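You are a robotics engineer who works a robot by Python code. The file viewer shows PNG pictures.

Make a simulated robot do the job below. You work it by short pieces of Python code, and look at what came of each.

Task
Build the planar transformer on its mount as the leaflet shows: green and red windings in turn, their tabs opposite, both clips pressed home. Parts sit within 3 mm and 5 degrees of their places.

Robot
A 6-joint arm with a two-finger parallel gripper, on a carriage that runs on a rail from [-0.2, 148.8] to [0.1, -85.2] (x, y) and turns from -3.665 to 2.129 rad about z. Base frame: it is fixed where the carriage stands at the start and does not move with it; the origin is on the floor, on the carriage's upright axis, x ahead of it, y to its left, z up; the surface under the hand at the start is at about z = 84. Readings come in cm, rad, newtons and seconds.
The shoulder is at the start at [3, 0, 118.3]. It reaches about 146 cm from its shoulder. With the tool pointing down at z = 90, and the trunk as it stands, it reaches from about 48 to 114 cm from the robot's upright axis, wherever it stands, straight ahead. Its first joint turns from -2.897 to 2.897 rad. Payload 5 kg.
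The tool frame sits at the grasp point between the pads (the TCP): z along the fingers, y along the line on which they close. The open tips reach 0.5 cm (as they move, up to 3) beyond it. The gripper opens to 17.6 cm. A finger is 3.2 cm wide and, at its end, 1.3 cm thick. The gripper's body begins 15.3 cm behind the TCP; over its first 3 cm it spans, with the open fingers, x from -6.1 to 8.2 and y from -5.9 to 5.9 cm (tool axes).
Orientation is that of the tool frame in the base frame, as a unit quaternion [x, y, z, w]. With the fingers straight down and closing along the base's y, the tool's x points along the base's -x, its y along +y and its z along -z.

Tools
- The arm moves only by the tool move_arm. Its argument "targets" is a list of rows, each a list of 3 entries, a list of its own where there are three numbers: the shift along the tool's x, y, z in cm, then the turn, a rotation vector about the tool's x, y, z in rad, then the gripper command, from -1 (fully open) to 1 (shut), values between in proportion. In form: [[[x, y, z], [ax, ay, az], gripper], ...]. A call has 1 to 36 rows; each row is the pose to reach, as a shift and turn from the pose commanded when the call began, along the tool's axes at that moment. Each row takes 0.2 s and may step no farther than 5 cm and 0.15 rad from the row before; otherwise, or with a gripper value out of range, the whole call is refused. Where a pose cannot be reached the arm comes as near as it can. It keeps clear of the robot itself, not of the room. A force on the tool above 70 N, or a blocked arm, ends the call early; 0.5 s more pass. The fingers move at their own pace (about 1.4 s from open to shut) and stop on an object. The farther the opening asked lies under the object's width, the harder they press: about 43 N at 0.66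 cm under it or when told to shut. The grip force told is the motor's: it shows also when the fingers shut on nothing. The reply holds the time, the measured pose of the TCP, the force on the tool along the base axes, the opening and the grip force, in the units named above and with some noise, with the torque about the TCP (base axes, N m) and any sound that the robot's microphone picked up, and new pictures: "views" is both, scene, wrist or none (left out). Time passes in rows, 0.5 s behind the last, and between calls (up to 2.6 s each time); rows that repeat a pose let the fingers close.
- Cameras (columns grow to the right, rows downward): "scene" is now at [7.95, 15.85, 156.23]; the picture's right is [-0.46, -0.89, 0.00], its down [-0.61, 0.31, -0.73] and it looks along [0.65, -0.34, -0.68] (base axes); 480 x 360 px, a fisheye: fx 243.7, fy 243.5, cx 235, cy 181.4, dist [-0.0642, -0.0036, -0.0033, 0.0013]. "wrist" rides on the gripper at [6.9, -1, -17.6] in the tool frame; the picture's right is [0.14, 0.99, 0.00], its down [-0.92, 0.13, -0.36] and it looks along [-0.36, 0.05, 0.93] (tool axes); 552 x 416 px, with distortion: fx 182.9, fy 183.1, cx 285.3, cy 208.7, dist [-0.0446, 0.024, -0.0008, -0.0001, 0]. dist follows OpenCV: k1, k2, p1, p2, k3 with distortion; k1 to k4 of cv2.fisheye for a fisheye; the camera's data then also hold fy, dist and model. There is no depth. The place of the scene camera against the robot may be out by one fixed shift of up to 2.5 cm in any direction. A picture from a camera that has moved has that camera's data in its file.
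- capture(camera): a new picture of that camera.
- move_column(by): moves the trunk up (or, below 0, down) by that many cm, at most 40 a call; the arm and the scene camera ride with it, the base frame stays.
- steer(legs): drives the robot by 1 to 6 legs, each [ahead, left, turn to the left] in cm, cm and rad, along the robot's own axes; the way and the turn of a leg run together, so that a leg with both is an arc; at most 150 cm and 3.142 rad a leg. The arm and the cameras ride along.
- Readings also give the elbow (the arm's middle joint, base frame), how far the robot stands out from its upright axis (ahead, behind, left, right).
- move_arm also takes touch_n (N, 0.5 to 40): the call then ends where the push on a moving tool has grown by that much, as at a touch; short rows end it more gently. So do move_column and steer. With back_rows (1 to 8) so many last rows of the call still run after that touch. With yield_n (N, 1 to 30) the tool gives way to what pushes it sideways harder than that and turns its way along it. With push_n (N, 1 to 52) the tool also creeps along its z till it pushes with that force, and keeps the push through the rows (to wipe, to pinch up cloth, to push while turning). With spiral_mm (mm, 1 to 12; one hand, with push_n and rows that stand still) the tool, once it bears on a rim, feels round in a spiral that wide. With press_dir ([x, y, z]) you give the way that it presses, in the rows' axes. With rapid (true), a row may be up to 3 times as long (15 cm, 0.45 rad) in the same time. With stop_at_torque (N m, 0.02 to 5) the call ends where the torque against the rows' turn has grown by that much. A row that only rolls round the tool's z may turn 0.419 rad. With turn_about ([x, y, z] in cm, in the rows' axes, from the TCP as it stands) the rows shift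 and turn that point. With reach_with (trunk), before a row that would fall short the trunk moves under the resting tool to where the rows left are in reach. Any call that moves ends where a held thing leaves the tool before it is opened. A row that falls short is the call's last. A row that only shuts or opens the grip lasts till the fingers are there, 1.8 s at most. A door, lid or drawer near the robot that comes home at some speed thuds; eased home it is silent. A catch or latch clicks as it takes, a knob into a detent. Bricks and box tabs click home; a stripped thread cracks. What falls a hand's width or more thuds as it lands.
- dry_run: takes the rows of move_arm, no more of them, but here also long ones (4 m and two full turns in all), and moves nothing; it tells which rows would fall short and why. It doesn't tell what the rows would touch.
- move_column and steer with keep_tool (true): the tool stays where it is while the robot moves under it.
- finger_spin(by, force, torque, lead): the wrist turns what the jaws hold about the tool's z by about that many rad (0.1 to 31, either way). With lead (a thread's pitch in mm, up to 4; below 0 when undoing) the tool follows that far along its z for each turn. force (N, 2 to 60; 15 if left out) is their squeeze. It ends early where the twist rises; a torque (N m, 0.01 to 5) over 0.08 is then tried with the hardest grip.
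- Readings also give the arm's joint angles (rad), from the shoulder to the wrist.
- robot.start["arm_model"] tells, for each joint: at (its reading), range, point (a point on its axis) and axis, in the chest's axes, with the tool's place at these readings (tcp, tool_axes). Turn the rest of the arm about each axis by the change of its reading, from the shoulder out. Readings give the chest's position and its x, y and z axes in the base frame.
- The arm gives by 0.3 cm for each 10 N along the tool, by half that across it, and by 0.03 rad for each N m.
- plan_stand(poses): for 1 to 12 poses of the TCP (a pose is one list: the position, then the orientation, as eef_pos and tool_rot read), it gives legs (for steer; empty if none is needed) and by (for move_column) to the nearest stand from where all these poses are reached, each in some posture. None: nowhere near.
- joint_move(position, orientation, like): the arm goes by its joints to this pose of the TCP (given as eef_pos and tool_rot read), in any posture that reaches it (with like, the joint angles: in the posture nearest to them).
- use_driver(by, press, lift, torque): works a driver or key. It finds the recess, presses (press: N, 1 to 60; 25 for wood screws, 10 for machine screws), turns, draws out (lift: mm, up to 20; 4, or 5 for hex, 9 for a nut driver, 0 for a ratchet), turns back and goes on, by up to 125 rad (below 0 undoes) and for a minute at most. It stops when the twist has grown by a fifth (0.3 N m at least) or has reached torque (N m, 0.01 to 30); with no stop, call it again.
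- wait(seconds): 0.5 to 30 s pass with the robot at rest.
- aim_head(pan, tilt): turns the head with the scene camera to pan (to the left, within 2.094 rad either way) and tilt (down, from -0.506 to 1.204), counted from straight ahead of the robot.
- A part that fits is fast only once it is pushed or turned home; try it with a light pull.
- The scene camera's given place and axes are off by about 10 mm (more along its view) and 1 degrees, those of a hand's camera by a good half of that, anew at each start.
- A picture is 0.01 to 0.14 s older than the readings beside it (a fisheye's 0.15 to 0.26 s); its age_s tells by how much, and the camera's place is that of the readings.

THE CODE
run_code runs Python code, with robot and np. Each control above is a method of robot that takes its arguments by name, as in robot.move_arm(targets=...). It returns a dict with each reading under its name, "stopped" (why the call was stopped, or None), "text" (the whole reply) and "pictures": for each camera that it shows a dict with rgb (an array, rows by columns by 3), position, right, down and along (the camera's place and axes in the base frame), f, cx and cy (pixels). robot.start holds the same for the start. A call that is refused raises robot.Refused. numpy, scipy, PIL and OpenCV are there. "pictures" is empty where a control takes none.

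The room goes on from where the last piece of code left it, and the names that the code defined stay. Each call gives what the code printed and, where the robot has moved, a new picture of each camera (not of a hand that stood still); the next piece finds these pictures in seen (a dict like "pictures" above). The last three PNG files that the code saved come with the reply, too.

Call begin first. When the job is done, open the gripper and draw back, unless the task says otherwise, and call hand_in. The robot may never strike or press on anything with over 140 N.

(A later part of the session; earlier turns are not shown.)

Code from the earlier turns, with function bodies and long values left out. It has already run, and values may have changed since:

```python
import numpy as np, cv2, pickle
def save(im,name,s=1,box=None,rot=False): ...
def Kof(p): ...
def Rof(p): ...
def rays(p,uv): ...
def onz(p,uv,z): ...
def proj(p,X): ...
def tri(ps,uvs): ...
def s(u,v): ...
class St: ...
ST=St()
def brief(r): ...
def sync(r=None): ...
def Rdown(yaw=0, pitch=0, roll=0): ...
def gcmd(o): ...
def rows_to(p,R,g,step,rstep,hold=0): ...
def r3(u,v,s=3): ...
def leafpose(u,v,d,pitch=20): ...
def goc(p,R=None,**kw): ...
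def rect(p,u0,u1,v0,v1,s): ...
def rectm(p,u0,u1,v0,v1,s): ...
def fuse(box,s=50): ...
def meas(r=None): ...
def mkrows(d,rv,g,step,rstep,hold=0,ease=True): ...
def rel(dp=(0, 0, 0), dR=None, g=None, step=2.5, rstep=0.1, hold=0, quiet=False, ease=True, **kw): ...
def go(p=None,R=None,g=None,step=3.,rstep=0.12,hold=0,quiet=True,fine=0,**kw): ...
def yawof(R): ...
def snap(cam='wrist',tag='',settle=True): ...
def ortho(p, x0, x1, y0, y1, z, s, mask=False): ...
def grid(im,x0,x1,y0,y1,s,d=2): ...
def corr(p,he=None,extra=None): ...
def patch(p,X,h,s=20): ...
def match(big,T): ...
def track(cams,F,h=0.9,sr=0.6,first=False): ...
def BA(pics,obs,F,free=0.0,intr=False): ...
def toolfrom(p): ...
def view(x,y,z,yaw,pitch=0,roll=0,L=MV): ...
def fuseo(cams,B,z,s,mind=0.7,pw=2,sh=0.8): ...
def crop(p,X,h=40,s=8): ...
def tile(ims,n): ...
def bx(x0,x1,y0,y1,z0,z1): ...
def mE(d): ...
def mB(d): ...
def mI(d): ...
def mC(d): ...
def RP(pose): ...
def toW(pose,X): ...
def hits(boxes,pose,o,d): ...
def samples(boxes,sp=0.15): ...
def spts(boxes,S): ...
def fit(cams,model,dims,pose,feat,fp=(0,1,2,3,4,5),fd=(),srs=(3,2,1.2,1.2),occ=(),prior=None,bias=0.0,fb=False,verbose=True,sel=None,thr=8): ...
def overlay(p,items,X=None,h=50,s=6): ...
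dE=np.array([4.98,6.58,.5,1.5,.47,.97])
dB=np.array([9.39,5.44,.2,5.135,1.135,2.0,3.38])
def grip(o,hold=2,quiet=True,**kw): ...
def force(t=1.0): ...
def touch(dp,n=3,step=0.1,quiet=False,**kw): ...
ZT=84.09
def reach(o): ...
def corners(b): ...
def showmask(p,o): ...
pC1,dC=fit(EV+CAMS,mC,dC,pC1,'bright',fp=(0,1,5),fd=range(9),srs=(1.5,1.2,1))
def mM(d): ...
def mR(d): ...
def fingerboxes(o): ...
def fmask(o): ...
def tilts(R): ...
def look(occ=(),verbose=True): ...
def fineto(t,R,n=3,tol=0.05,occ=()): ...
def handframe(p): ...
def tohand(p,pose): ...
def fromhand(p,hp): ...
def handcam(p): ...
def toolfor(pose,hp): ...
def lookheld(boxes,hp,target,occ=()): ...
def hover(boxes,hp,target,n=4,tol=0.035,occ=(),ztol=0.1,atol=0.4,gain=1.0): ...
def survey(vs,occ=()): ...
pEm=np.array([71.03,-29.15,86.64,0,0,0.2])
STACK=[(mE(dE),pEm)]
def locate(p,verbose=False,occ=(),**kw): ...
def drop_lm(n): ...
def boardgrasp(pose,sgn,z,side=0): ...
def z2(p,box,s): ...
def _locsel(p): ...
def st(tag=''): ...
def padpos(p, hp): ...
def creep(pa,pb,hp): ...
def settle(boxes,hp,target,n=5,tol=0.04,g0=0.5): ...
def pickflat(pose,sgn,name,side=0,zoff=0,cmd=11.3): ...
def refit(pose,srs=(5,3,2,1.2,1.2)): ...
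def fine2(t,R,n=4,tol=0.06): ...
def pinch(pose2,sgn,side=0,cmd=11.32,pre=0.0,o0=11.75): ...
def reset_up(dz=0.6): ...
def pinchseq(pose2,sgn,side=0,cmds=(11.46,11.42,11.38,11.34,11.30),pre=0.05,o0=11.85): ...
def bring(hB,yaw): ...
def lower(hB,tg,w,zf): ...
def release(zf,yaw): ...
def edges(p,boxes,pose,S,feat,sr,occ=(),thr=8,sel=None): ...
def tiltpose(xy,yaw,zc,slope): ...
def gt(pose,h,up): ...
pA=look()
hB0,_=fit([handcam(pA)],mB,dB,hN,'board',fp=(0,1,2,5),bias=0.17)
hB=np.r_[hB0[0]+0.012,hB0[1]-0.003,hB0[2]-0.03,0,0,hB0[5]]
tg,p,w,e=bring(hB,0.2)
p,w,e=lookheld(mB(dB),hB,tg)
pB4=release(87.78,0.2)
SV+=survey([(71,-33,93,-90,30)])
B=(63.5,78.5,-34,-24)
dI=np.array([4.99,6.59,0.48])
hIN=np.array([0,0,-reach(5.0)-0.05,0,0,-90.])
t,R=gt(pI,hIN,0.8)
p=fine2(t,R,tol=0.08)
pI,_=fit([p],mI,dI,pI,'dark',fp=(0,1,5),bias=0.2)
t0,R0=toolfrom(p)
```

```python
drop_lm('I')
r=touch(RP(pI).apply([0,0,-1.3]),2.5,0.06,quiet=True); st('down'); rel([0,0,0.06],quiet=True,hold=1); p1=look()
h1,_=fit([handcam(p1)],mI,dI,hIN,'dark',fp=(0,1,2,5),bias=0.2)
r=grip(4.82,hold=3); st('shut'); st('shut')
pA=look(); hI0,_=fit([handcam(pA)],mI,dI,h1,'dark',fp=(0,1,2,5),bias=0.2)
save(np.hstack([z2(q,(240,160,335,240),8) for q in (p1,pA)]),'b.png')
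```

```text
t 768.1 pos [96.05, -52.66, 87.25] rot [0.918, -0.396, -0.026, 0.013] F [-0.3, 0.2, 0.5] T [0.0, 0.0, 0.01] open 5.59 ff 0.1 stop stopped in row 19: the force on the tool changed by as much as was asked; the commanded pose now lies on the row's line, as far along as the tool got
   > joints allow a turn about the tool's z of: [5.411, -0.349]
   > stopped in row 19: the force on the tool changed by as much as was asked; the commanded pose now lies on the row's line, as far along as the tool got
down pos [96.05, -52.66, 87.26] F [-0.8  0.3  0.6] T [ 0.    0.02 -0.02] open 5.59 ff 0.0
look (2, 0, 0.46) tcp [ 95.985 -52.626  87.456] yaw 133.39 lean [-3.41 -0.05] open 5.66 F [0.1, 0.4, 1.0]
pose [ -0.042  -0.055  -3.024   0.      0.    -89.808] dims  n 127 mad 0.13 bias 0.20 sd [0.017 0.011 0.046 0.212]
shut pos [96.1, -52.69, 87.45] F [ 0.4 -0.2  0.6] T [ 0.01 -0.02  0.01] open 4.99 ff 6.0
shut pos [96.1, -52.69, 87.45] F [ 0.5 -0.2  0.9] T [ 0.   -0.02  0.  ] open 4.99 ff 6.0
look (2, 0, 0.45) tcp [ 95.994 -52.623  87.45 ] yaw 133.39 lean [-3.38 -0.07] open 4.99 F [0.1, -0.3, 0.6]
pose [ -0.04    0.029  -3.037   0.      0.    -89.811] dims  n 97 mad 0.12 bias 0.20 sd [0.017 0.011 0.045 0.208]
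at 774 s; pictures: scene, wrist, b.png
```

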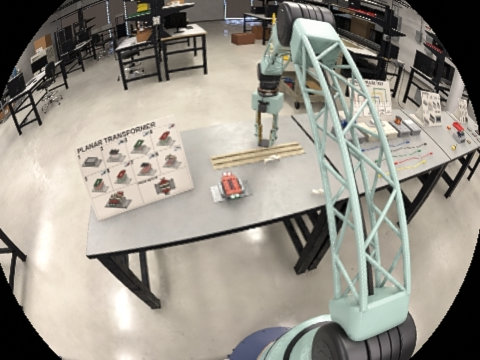

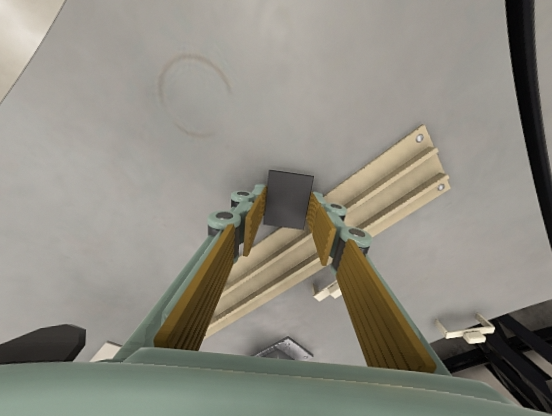

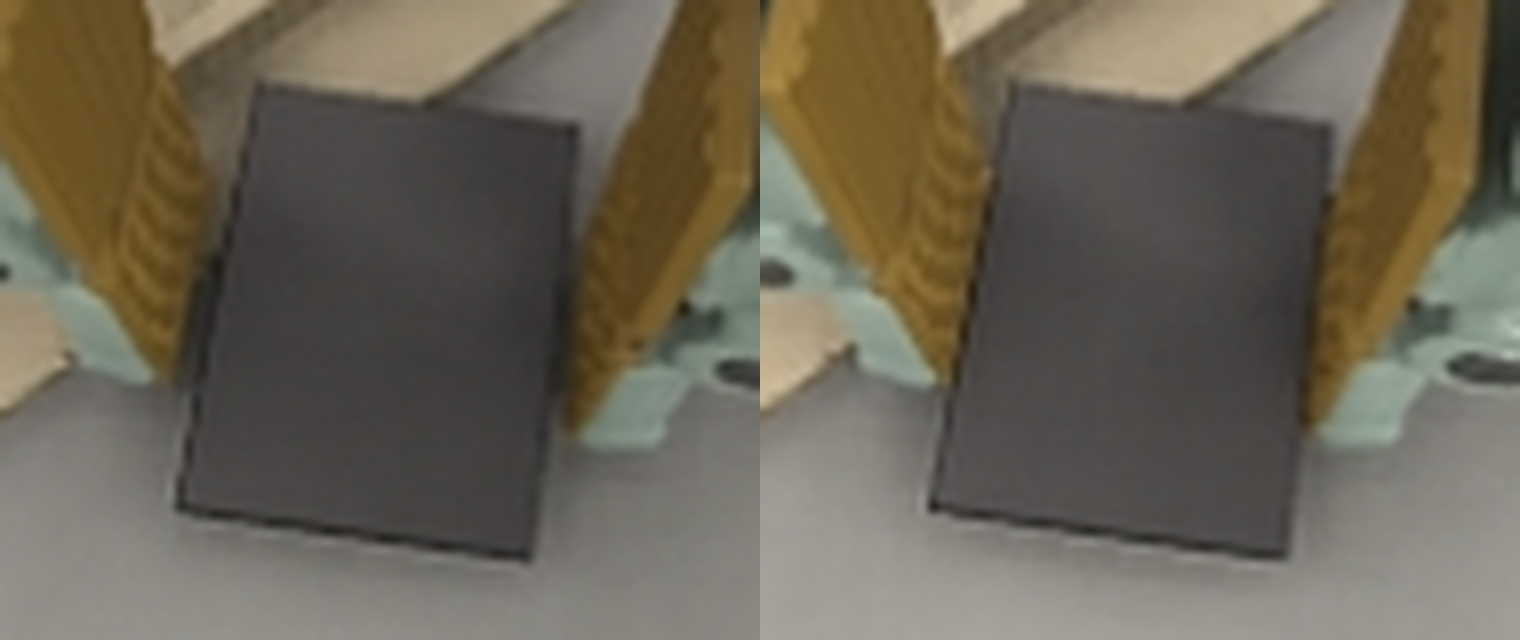

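```python
r=rel([0,0,1.2],step=0.13); p=look(); fit([handcam(p)],mI,dI,hI0,'dark',fp=(0,1,2,5),bias=0.2)
assert not r['stopped'] and ST.last['finger_force']>3
go([96,-51,90.5],Rdown(133),step=0.8,rstep=0.02); H1=look()
go([92,-40,92.5],Rdown(110),step=1.5,rstep=0.05); go([76,-42,92.5],Rdown(90),step=1.5,rstep=0.05); H2=look(); go([72,-40,92.5],step=1.5); H3=look()
hh,_=fit([handcam(q) for q in (H1,H2,H3)],mI,dI,hI0,'dark',fp=(0,1,2,5),bias=0.2)
_=fit([handcam(q) for q in (H1,H2,H3)],mI,dI,hI0,'dark',bias=0.2)
hI=hh.copy()
tg=np.r_[pEm[:2],89.5,0,0,0.15]; go(*toolfor(tg,hI),step=1.5)
tg[2]=88.45; p,w,e=settle(mI(dI),hI,tg,n=5)
save(overlay(p,[(mI(dI),w),(mE(dE),pEm),(mB(dB),pB4)],h=60,s=8),'a.png'); save(crop(p,w[:3],50,10),'b.png')
```

```text
t 776.3 pos [96.1, -52.6, 88.43] rot [0.917, -0.397, -0.026, 0.013] F [0.6, -0.5, -1.3] T [0.0, -0.02, 0.01] open 4.99 ff 6.4 stop None
   > joints allow a turn about the tool's z of: [5.411, -0.349]
look (2, 0, 0.64) tcp [ 96.135 -52.643  88.506] yaw 133.31 lean [-3.35 -0.08] open 4.99 F [0.0, -0.4, -1.8]
pose [ -0.041   0.029  -3.029   0.      0.    -89.779] dims  n 93 mad 0.13 bias 0.20 sd [0.017 0.012 0.048 0.224]
look (2, 0, 0.59) tcp [ 95.974 -51.193  90.704] yaw 133.42 lean [-0.39  0.37] open 4.99 F [-0.2, 0.3, -0.3]
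look (2, 63, 0.8) tcp [ 75.724 -41.898  92.37 ] yaw 90.02 lean [0.4 0.3] open 4.99 F [0.2, 0.7, -0.6]
look (3, 66, 0.69) tcp [ 71.968 -40.022  92.551] yaw 90.04 lean [0.34 0.16] open 4.99 F [-0.3, 0.0, -0.2]
pose [ -0.024   0.027  -3.085   0.      0.    -89.838] dims  n 281 mad 0.12 bias 0.20 sd [0.009 0.007 0.026 0.126]
pose [ -0.017   0.031  -3.108   0.409   0.534 -89.794] dims  n 282 mad 0.12 bias 0.20 sd [0.012 0.008 0.038 0.505 0.724 0.146]
held (4, 105, 0.48) z 89.639 err [ 0.146 -0.087  1.189  0.176 -0.278 -0.408] F [0.0, 0.1, -1.1] T [-0.04, 0.0, 0.01] open 4.99
held (4, 108, 0.43) z 88.438 err [ 0.061 -0.032 -0.012 -0.338  0.043  0.036] F [0.8, -0.2, -1.4] T [-0.01, 0.0, 0.02] open 4.99
held (4, 108, 0.44) z 88.439 err [ 0.06  -0.033 -0.011 -0.338  0.042  0.039] F [0.0, -0.8, -0.4] T [-0.01, 0.03, -0.01] open 4.99
held (4, 106, 0.46) z 88.407 err [-0.043 -0.013 -0.043 -0.229  0.005  0.002] F [0.3, 0.0, -1.7] T [-0.01, -0.01, 0.02] open 4.99
held (4, 106, 0.44) z 88.488 err [-0.063  0.052  0.038  0.344  0.312 -0.03 ] F [0.9, -0.8, -0.6] T [0.03, 0.04, -0.01] open 4.99
held (4, 106, 0.5) z 88.465 err [-0.048  0.046  0.015  0.205 -0.137  0.037] F [-0.7, 0.1, -1.0] T [0.02, 0.0, 0.01] open 4.99
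at 796 s; pictures: scene, wrist, a.png, b.png
```

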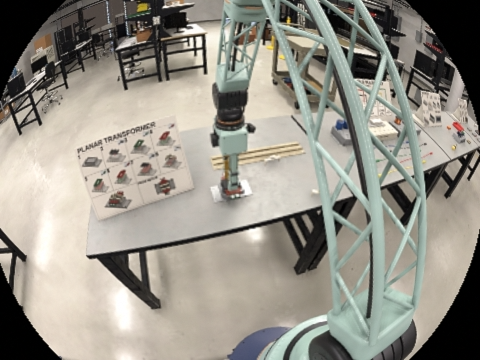

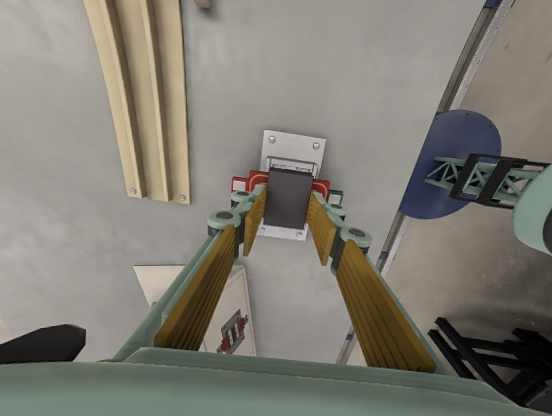

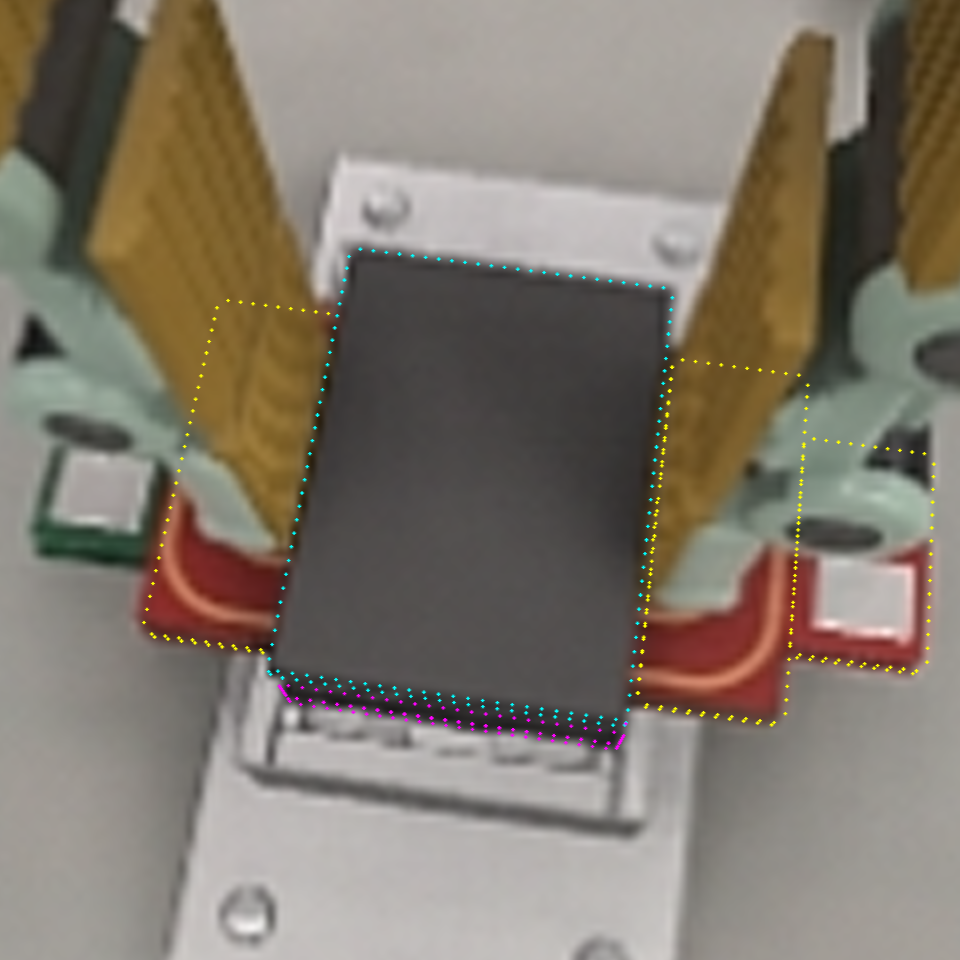

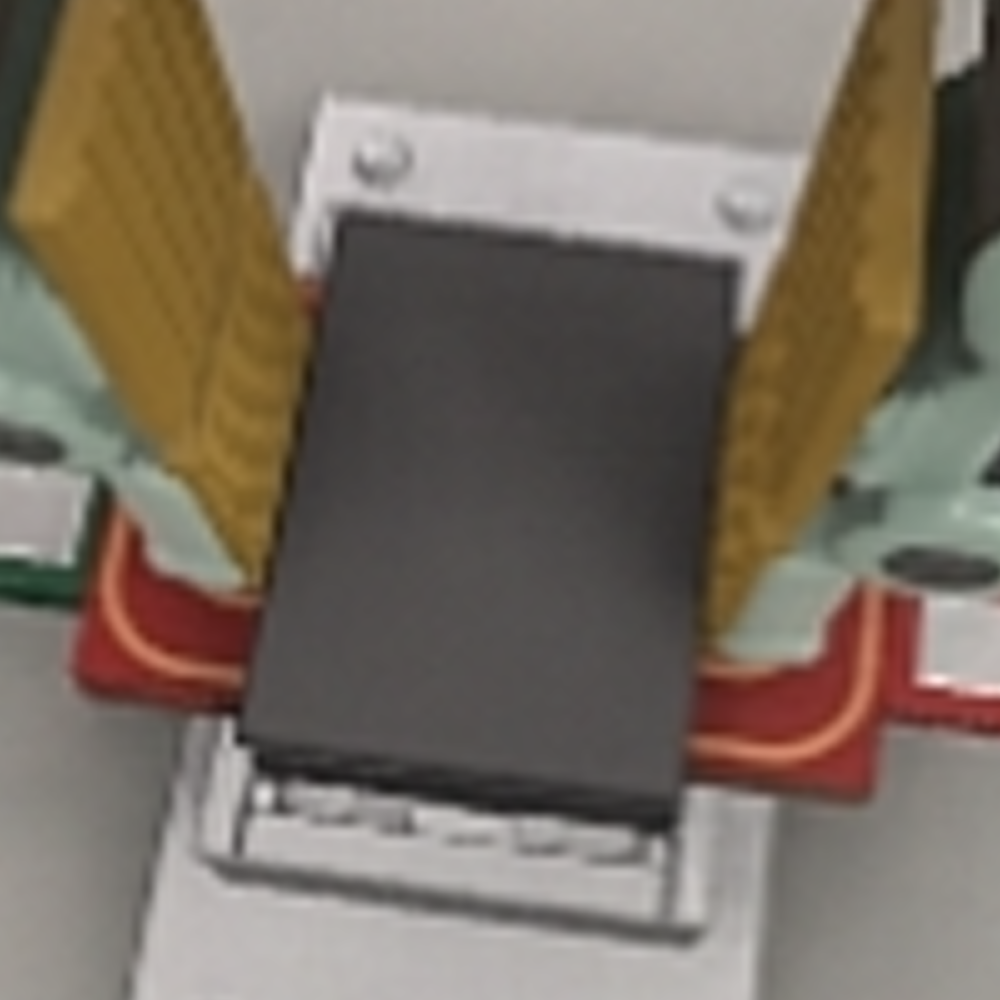

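```python
for k in range(4):
    r=touch([-e[0]*.5,-e[1]*.5,-0.55],2,0.05,quiet=True); p,w,e=lookheld(mI(dI),hI,tg)
    if abs(e[0])<0.06 and abs(e[1])<0.035: break
    rel([-e[0]*.3,-e[1]*.3,0.15],quiet=True,hold=1)
save(crop(p,w[:3],50,10),'b.png')
```

```text
t 797.4 pos [71.13, -29.08, 91.41] rot [0.707, -0.707, 0.0, -0.002] F [0.4, 1.2, -0.6] T [-0.02, 0.01, 0.01] open 4.99 ff 6.1 stop stopped in row 5: the force on the tool changed by as much as was asked; the commanded pose now lies on the row's line, as far along as the tool got
   > joints allow a turn about the tool's z of: [4.538, -1.396]
   > stopped in row 5: the force on the tool changed by as much as was asked; the commanded pose now lies on the row's line, as far along as the tool got
held (4, 107, 0.48) z 88.313 err [ 0.053  0.015 -0.137  0.172 -0.1    0.03 ] F [1.1, -0.1, 0.3] T [-0.01, -0.04, 0.01] open 4.99
at 798 s; pictures: scene, wrist, b.png
```

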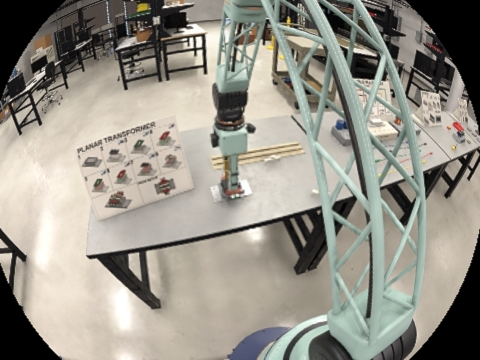

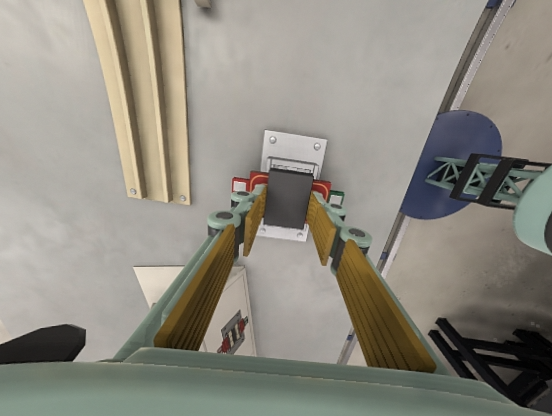

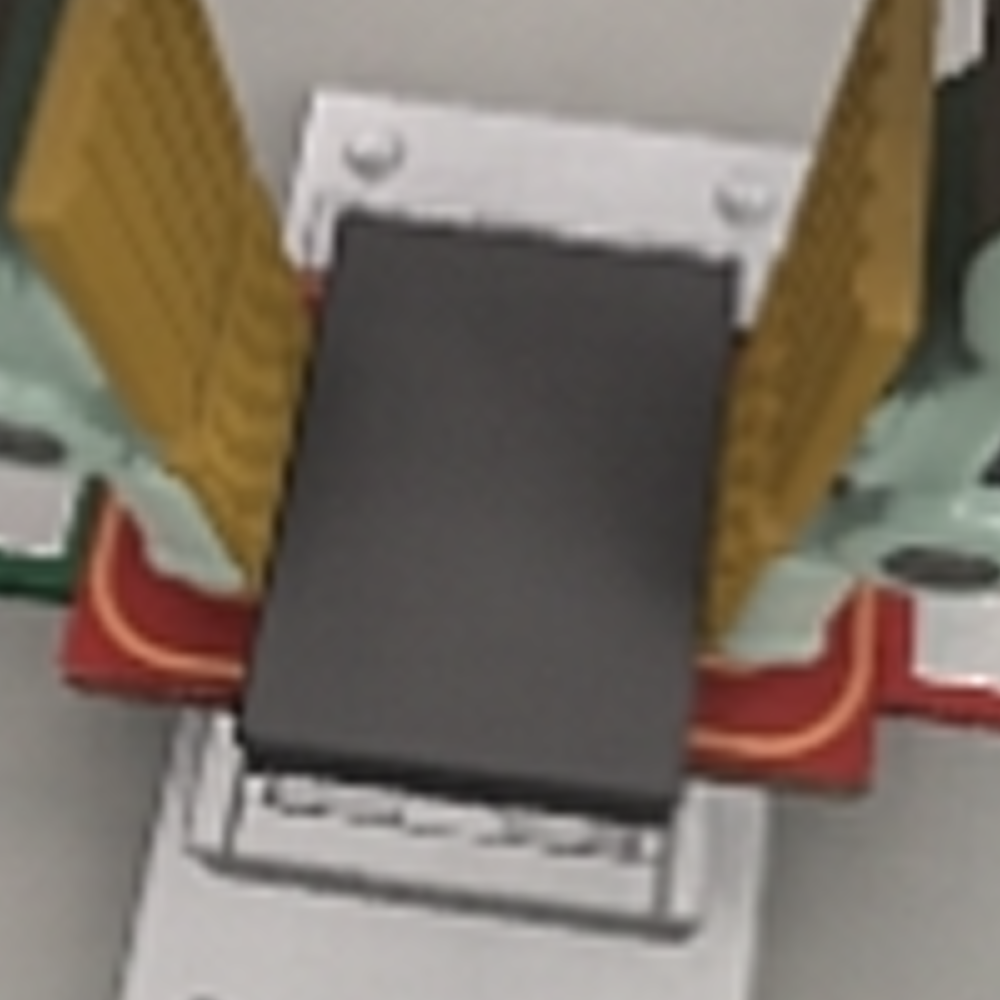

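```python
st('a'); rel([0,0,-0.1],quiet=True,hold=1); st('b'); p,w,e=lookheld(mI(dI),hI,tg)
if ST.last['wrist_force'][2]<1.5:
    r=touch([0,0,-0.3],3,0.04,quiet=True); st('c'); p,w,e=lookheld(mI(dI),hI,tg)
grip(6.0); rel([0,0,2.5],step=0.8,quiet=True); grip(17.6)
pIm=np.r_[pEm[:2],88.17,0,0,0.15]; STACK.append((mI(dI),pIm))
SV=survey([(71,-31,93,90),(71,-33,93,140),(71,-31,93,45),(73,-31,93,0),(67,-32,93,0),(71,-33,93,-45),(71,-33,93,-90),(71,-33,93,-135)])
go([71,-35,94],Rdown(-90)); SV+=survey([(71,-31,92.5,-90,35)]); go([71,-35,95],Rdown(-90)); go([71,-35,95],Rdown(0))
pIm2,_=fit(SV[:8],mI,dI,pIm,'any',bias=0.2,srs=(1.5,1.2),sel=lambda X,S:X[:,2]>0.4)
save(tile([crop(p,[71,-29.1,87.8],50,5) for p in [SV[0],SV[2],SV[4],SV[5],SV[7],SV[8]]],3),'b.png')
B=(66,76,-34,-24); save(np.hstack([grid(fuseo(SV[:8],B,z,70,0.8),*B,70,1) for z in (88.65,88.8)]),'c.png')
```

```text
a pos [71.13, -29.08, 91.41] F [-0.7 -0.2  0.3] T [-0.02 -0.02  0.01] open 4.99 ff 5.9
b pos [71.1, -29.03, 91.22] F [-0.8  0.  -1.5] T [-0.05 -0.03  0.  ] open 4.99 ff 6.3
held (4, 106, 0.51) z 88.238 err [ 0.062  0.076 -0.212  0.167 -0.223 -0.022] F [-0.4, 0.0, -0.4] T [-0.05, -0.05, -0.03] open 4.99
t 802.4 pos [71.09, -29.02, 91.22] rot [0.707, -0.707, 0.0, -0.002] F [0.1, 0.5, 1.0] T [-0.02, -0.02, 0.01] open 4.99 ff 6.1 stop stopped in row 3: the force on the tool changed by as much as was asked; the commanded pose now lies on the row's line, as far along as the tool got
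   > joints allow a turn about the tool's z of: [4.538, -1.396]
   > stopped in row 3: the force on the tool changed by as much as was asked; the commanded pose now lies on the row's line, as far along as the tool got
c pos [71.14, -29.11, 91.23] F [ 0.   0.3 -0.3] T [ 0.   -0.04 -0.01] open 4.99 ff 5.9
held (4, 107, 0.43) z 88.237 err [ 0.027 -0.025 -0.213  0.192 -0.225  0.005] F [1.0, 0.0, 0.0] T [-0.04, -0.01, 0.0] open 4.99
[(5, 128, 0.38), (5, 134, 0.45), (7, 158, 0.32), (7, 125, 0.45), (7, 133, 0.74), (5, 125, 0.36), (6, 130, 0.41), (5, 153, 0.48)]
[(0, 95, 0.43)]
pose [ 71.056 -29.182  88.282  -0.237   0.24   -0.108] dims  n 824 mad 0.23 bias 0.20 sd [0.007 0.006 0.015 0.45  0.518 0.137]
at 839 s; pictures: scene, wrist, b.png, c.png
```

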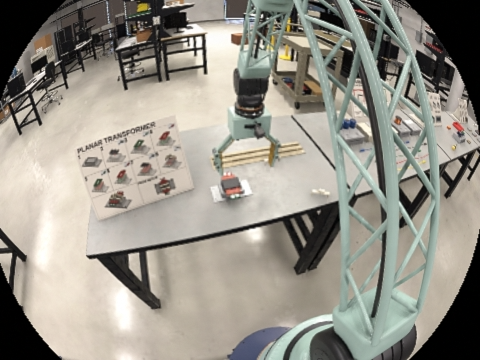

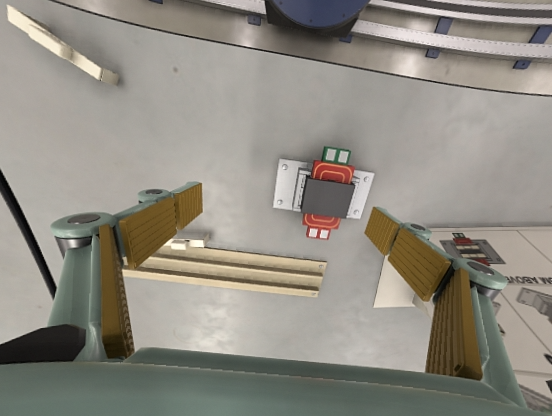

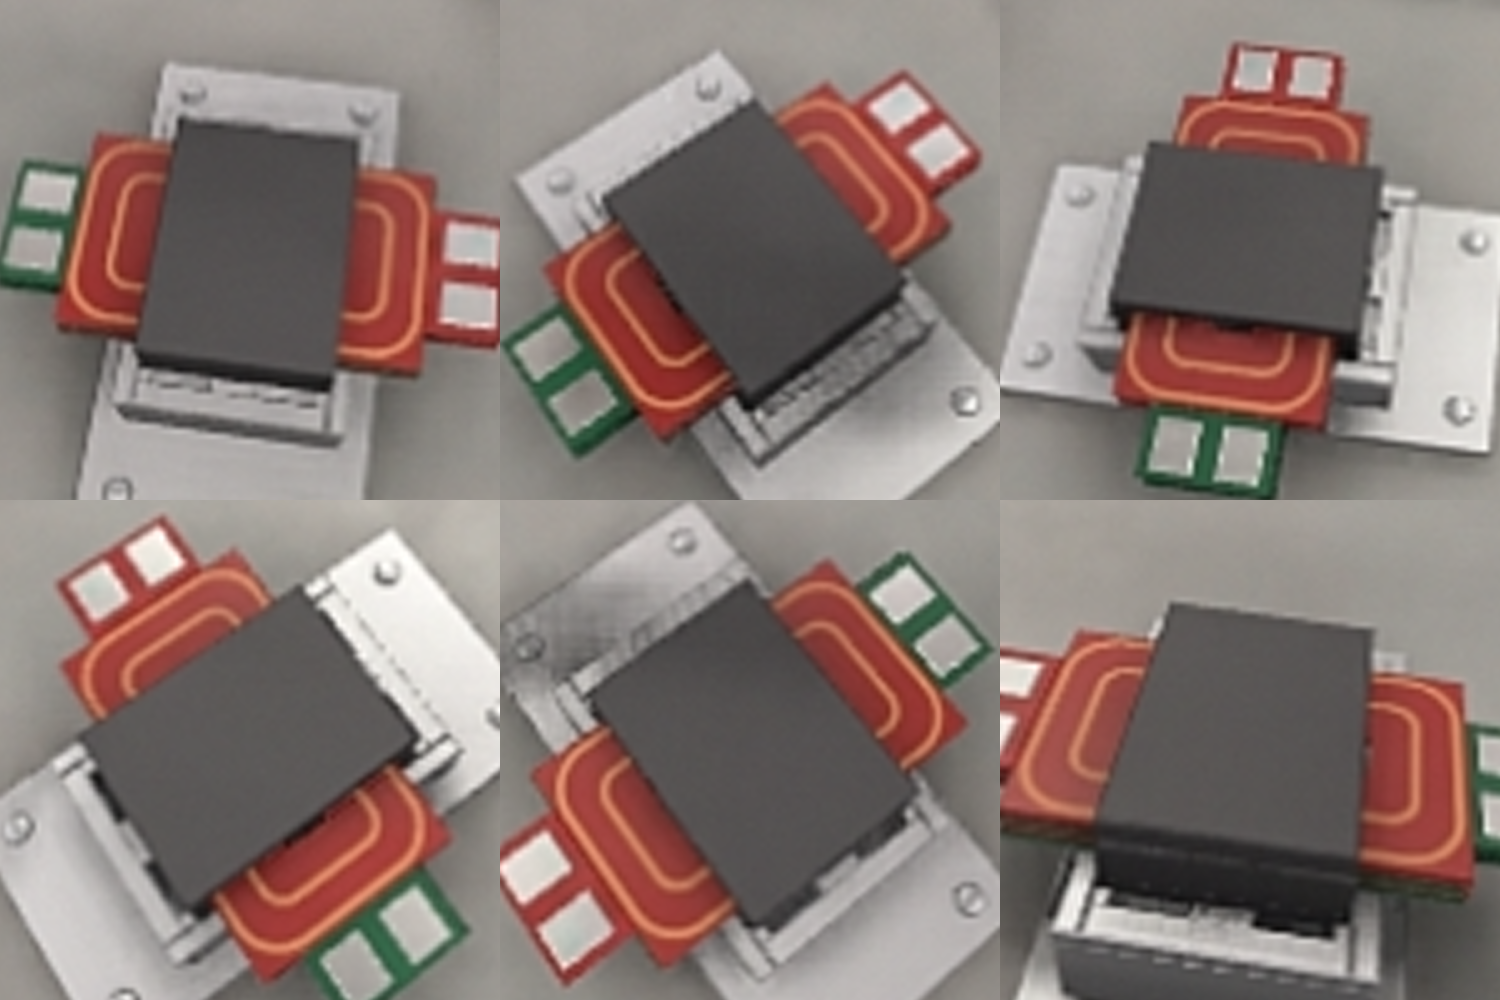

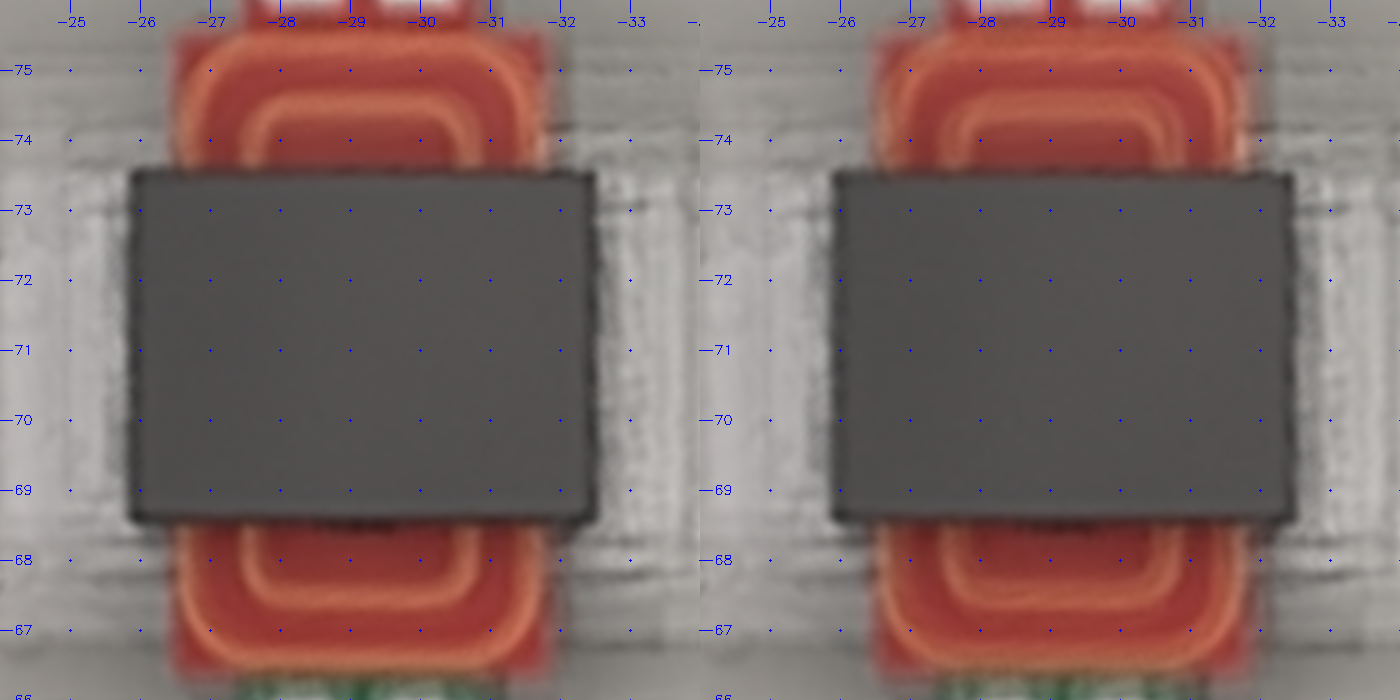

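```python
pIm[:3]=[71.05,-29.17,88.22]
grip(7.6); go([71.02,-29.1,93],Rdown(0.1)); p=fine2([71.02,-29.1,92.0],Rdown(0.1),n=1)
r=touch([0,0,-1.45],3,0.15,quiet=True); p=fine2([71.02,-29.10,90.5],Rdown(0.1),n=6,tol=0.035); st('before')
save(crop(p,[71,-29.1,88.5],55,9),'a.png')
grip(6.42,hold=3); st('squeezed'); p=look(); pI3,_=fit([p],mI,dI,pIm,'any',fp=(0,1,5),bias=0.2,srs=(1.5,1.2),sel=lambda X,S:X[:,2]>0.4)
save(crop(p,[71,-29.1,88.5],55,9),'b.png')
```

```text
fine 1 off [ 0.028 -0.019 -0.054] rot [ 0.02  0.07 -0.04]
fine 2 off [-0.01   0.006 -0.029] rot [-0.01 -0.03 -0.02]
before pos [71.08, -29.1, 90.33] F [-0.6  0.  -0.1] T [ 0.02 -0.01  0.  ] open 7.59 ff 0.2
squeezed pos [71.08, -29.09, 90.34] F [0.2 0.8 0.7] T [-0.01 -0.03  0.03] open 6.6 ff 6.9
look (6, 65, 0.45) tcp [ 71.006 -29.088  90.472] yaw 0.07 lean [ 0.03 -0.03] open 6.6 F [0.0, 0.4, 0.3]
pose [ 71.072 -29.046  88.22    0.      0.      0.165] dims  n 52 mad 0.11 bias 0.20 sd [0.016 0.033 0.389]
at 853 s; pictures: scene, wrist, a.png, b.png
```

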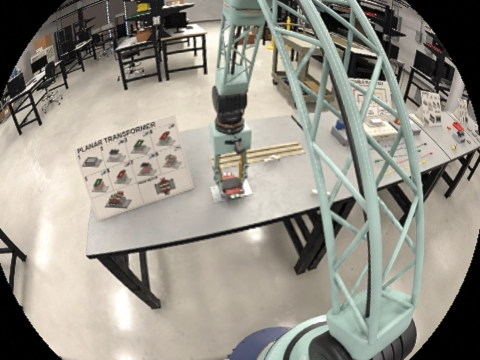

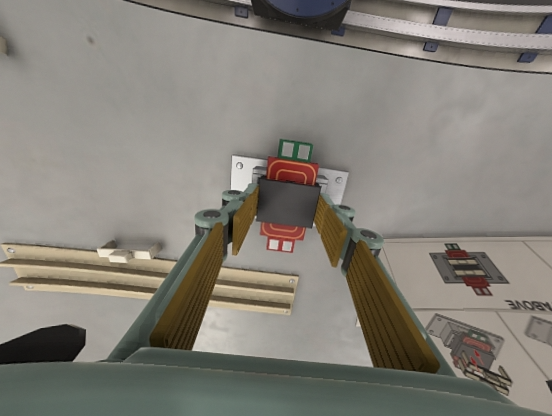

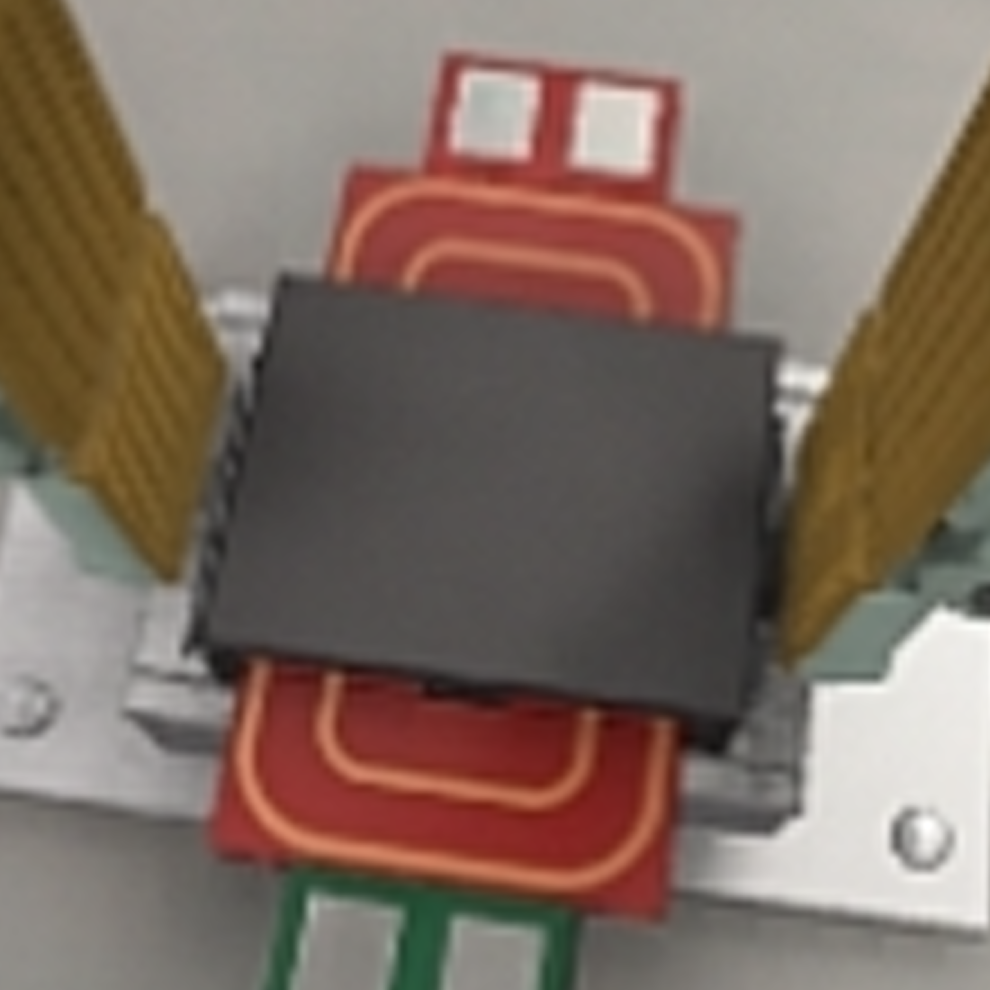

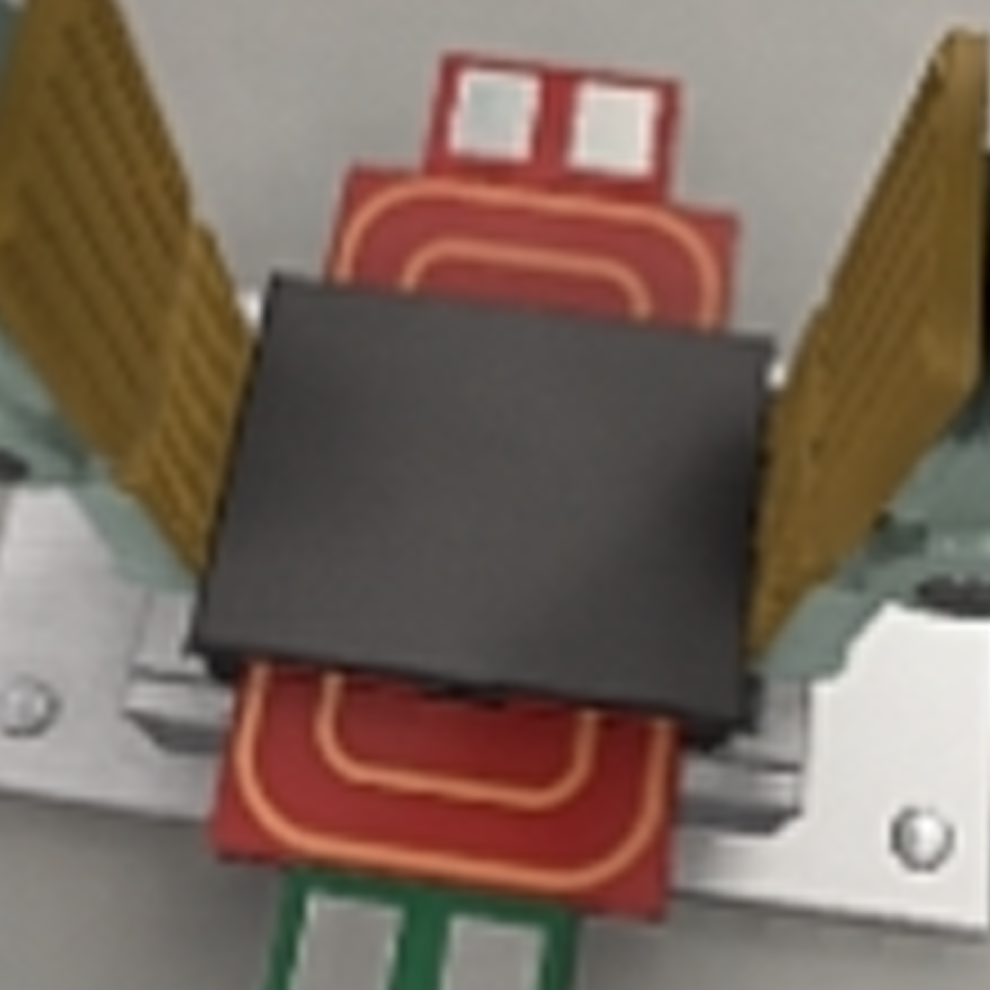

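```python
grip(7.8); rel([0,0,3],step=0.8,quiet=True); grip(12)
SV=survey([(71,-30,93.5,0),(71,-31,93.5,50),(71,-31,93.5,100),(71,-31,93.5,-50),(71,-31,93.5,-100)])
pIm2,_=fit(SV,mI,dI,[71.05,-29.08,88.25,0,0,0.1],'any',fp=(0,1,2,5),bias=0.2,srs=(1.5,1.2),sel=lambda X,S:X[:,2]>0.4)
B=(66,76,-34,-24); save(grid(fuseo(SV,B,88.72,90,0.8),*B,90,0.5),'c.png')
go([76,-40,95],Rdown(0)); go([82.5,-50.7,93],Rdown(4.9)); p=look()
pC1,_=fit([p],mC,dC,pC1,'bright',fp=(0,1,5))
grip(3.2); t=np.r_[pC1[:2],91.2]; p=fine2(t,Rdown(pC1[5]))
pC1b,_=fit([p],mC,dC,pC1,'bright',fp=(0,1,5)); print(tohand(p,pC1b))
save(overlay(p,[(mC(dC),pC1b)],X=pC1[:3]+[0,0,2],h=55,s=9),'a.png')
```

```text
[(7, 111, 0.47), (4, 131, 0.43), (5, 128, 0.39), (3, 125, 0.34), (5, 129, 0.4)]
pose [ 71.042 -29.078  88.296   0.      0.      0.11 ] dims  n 530 mad 0.19 bias 0.20 sd [0.008 0.006 0.015 0.149]
look (4, 0, 0.82) tcp [ 82.253 -50.79   92.786] yaw 4.67 lean [0.19 0.15] open 12.01 F [0.3, 0.2, 0.1]
pose [ 82.584 -50.718  84.09    0.      0.      5.139] dims  n 138 mad 0.30 bias 0.00 sd [0.012 0.015 0.383]
fine 1 off [-0.058 -0.001  0.047] rot [ 0.13 -0.23  0.04]
pose [ 82.589 -50.679  84.09    0.      0.      4.052] dims  n 49 mad 0.14 bias 0.00 sd [0.017 0.024 1.362]
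[ 0.036  0.021 -7.157 -0.114  0.24  -1.129]
at 881 s; pictures: scene, wrist, c.png, a.png
```

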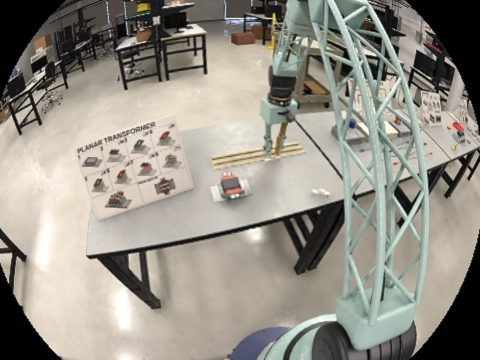

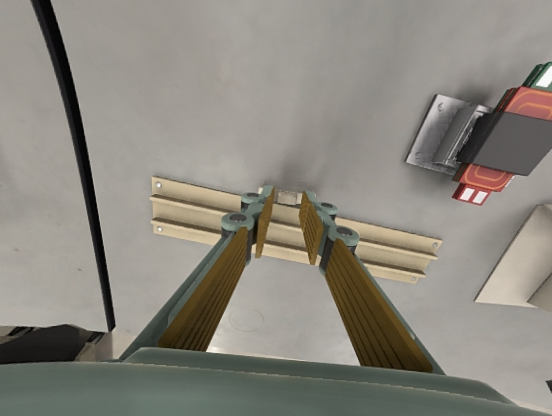

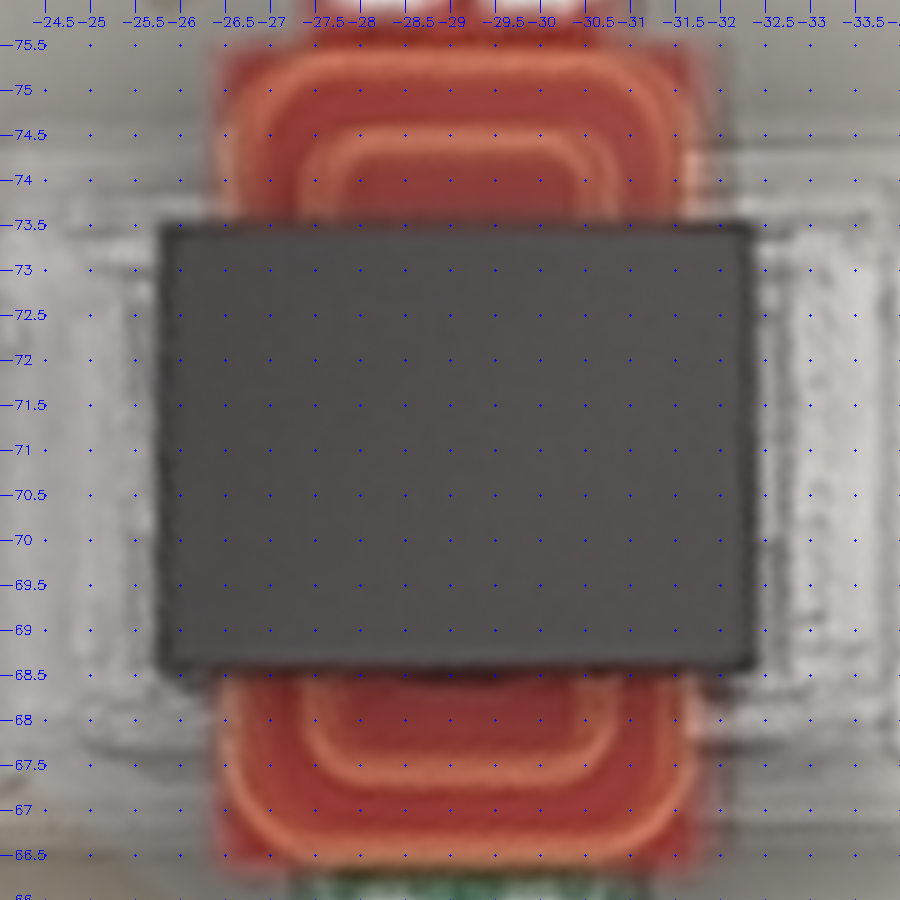

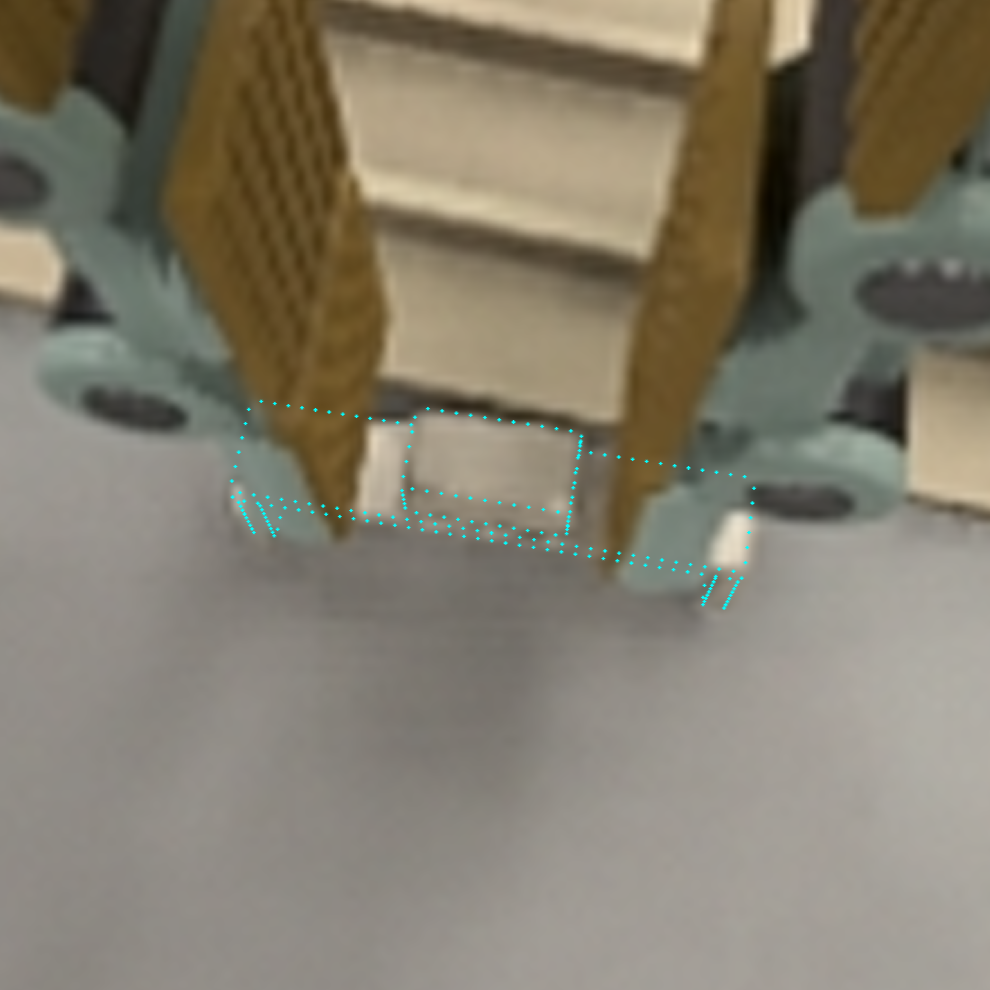

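```python
pIm[:]=[71.04,-29.08,88.24,0,0,0.1]
pC1=np.array([82.58,-50.71,ZT,0,0,4.9])
grip(2.9); p=fine2(np.r_[pC1[:2],90.0],Rdown(pC1[5]))
r=touch([0,0,-0.9],2.5,0.05,quiet=True); st('down'); rel([0,0,0.04],quiet=True,hold=1); p1=look()
grip(1.9,hold=3); st('shut'); pA=look()
pg,_=fit([pA],mC,dC,pC1,'bright',fp=(0,1,5),prior=[1,1,1,1,1,.3]); hC0=tohand(pA,pg); print(hC0)
save(np.hstack([overlay(q,[(mC(dC),pg)],X=pC1[:3]+[0,0,2],h=45,s=9) for q in (p1,pA)]),'a.png')
```

```text
fine 2 off [ 0.013 -0.033  0.032] rot [-0.33 -0.1  -0.24]
t 887.9 pos [82.72, -50.7, 89.49] rot [-0.041, 0.999, -0.002, 0.0] F [0.0, 0.4, -0.8] T [-0.01, -0.01, 0.01] open 2.88 ff 0.1 stop stopped in row 15: the force on the tool changed by as much as was asked; the commanded pose now lies on the row's line, as far along as the tool got
   > joints allow a turn about the tool's z of: [3.316, -2.618]
   > stopped in row 15: the force on the tool changed by as much as was asked; the commanded pose now lies on the row's line, as far along as the tool got
down pos [82.72, -50.7, 89.49] F [0.  0.2 0.1] T [ 0.02 -0.03  0.01] open 2.88 ff 0.0
look (8, 0, 0.64) tcp [ 82.613 -50.663  89.484] yaw 4.65 lean [ 0.09 -0.31] open 2.88 F [0.7, -0.1, 0.6]
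shut pos [82.72, -50.7, 89.51] F [-0.2 -0.2  0.3] T [-0.01 -0.02  0.05] open 2.4 ff 25.0
look (8, 0, 0.71) tcp [ 82.613 -50.661  89.501] yaw 4.65 lean [ 0.08 -0.32] open 2.4 F [0.1, -0.1, -0.3]
pose [ 82.571 -50.711  84.09    0.      0.      5.003] dims  n 23 mad 0.29 bias 0.00 sd [0.176 1.992 0.698]
[-0.051 -0.015 -5.412  0.33   0.047  0.358]
at 893 s; pictures: scene, wrist, a.png
```

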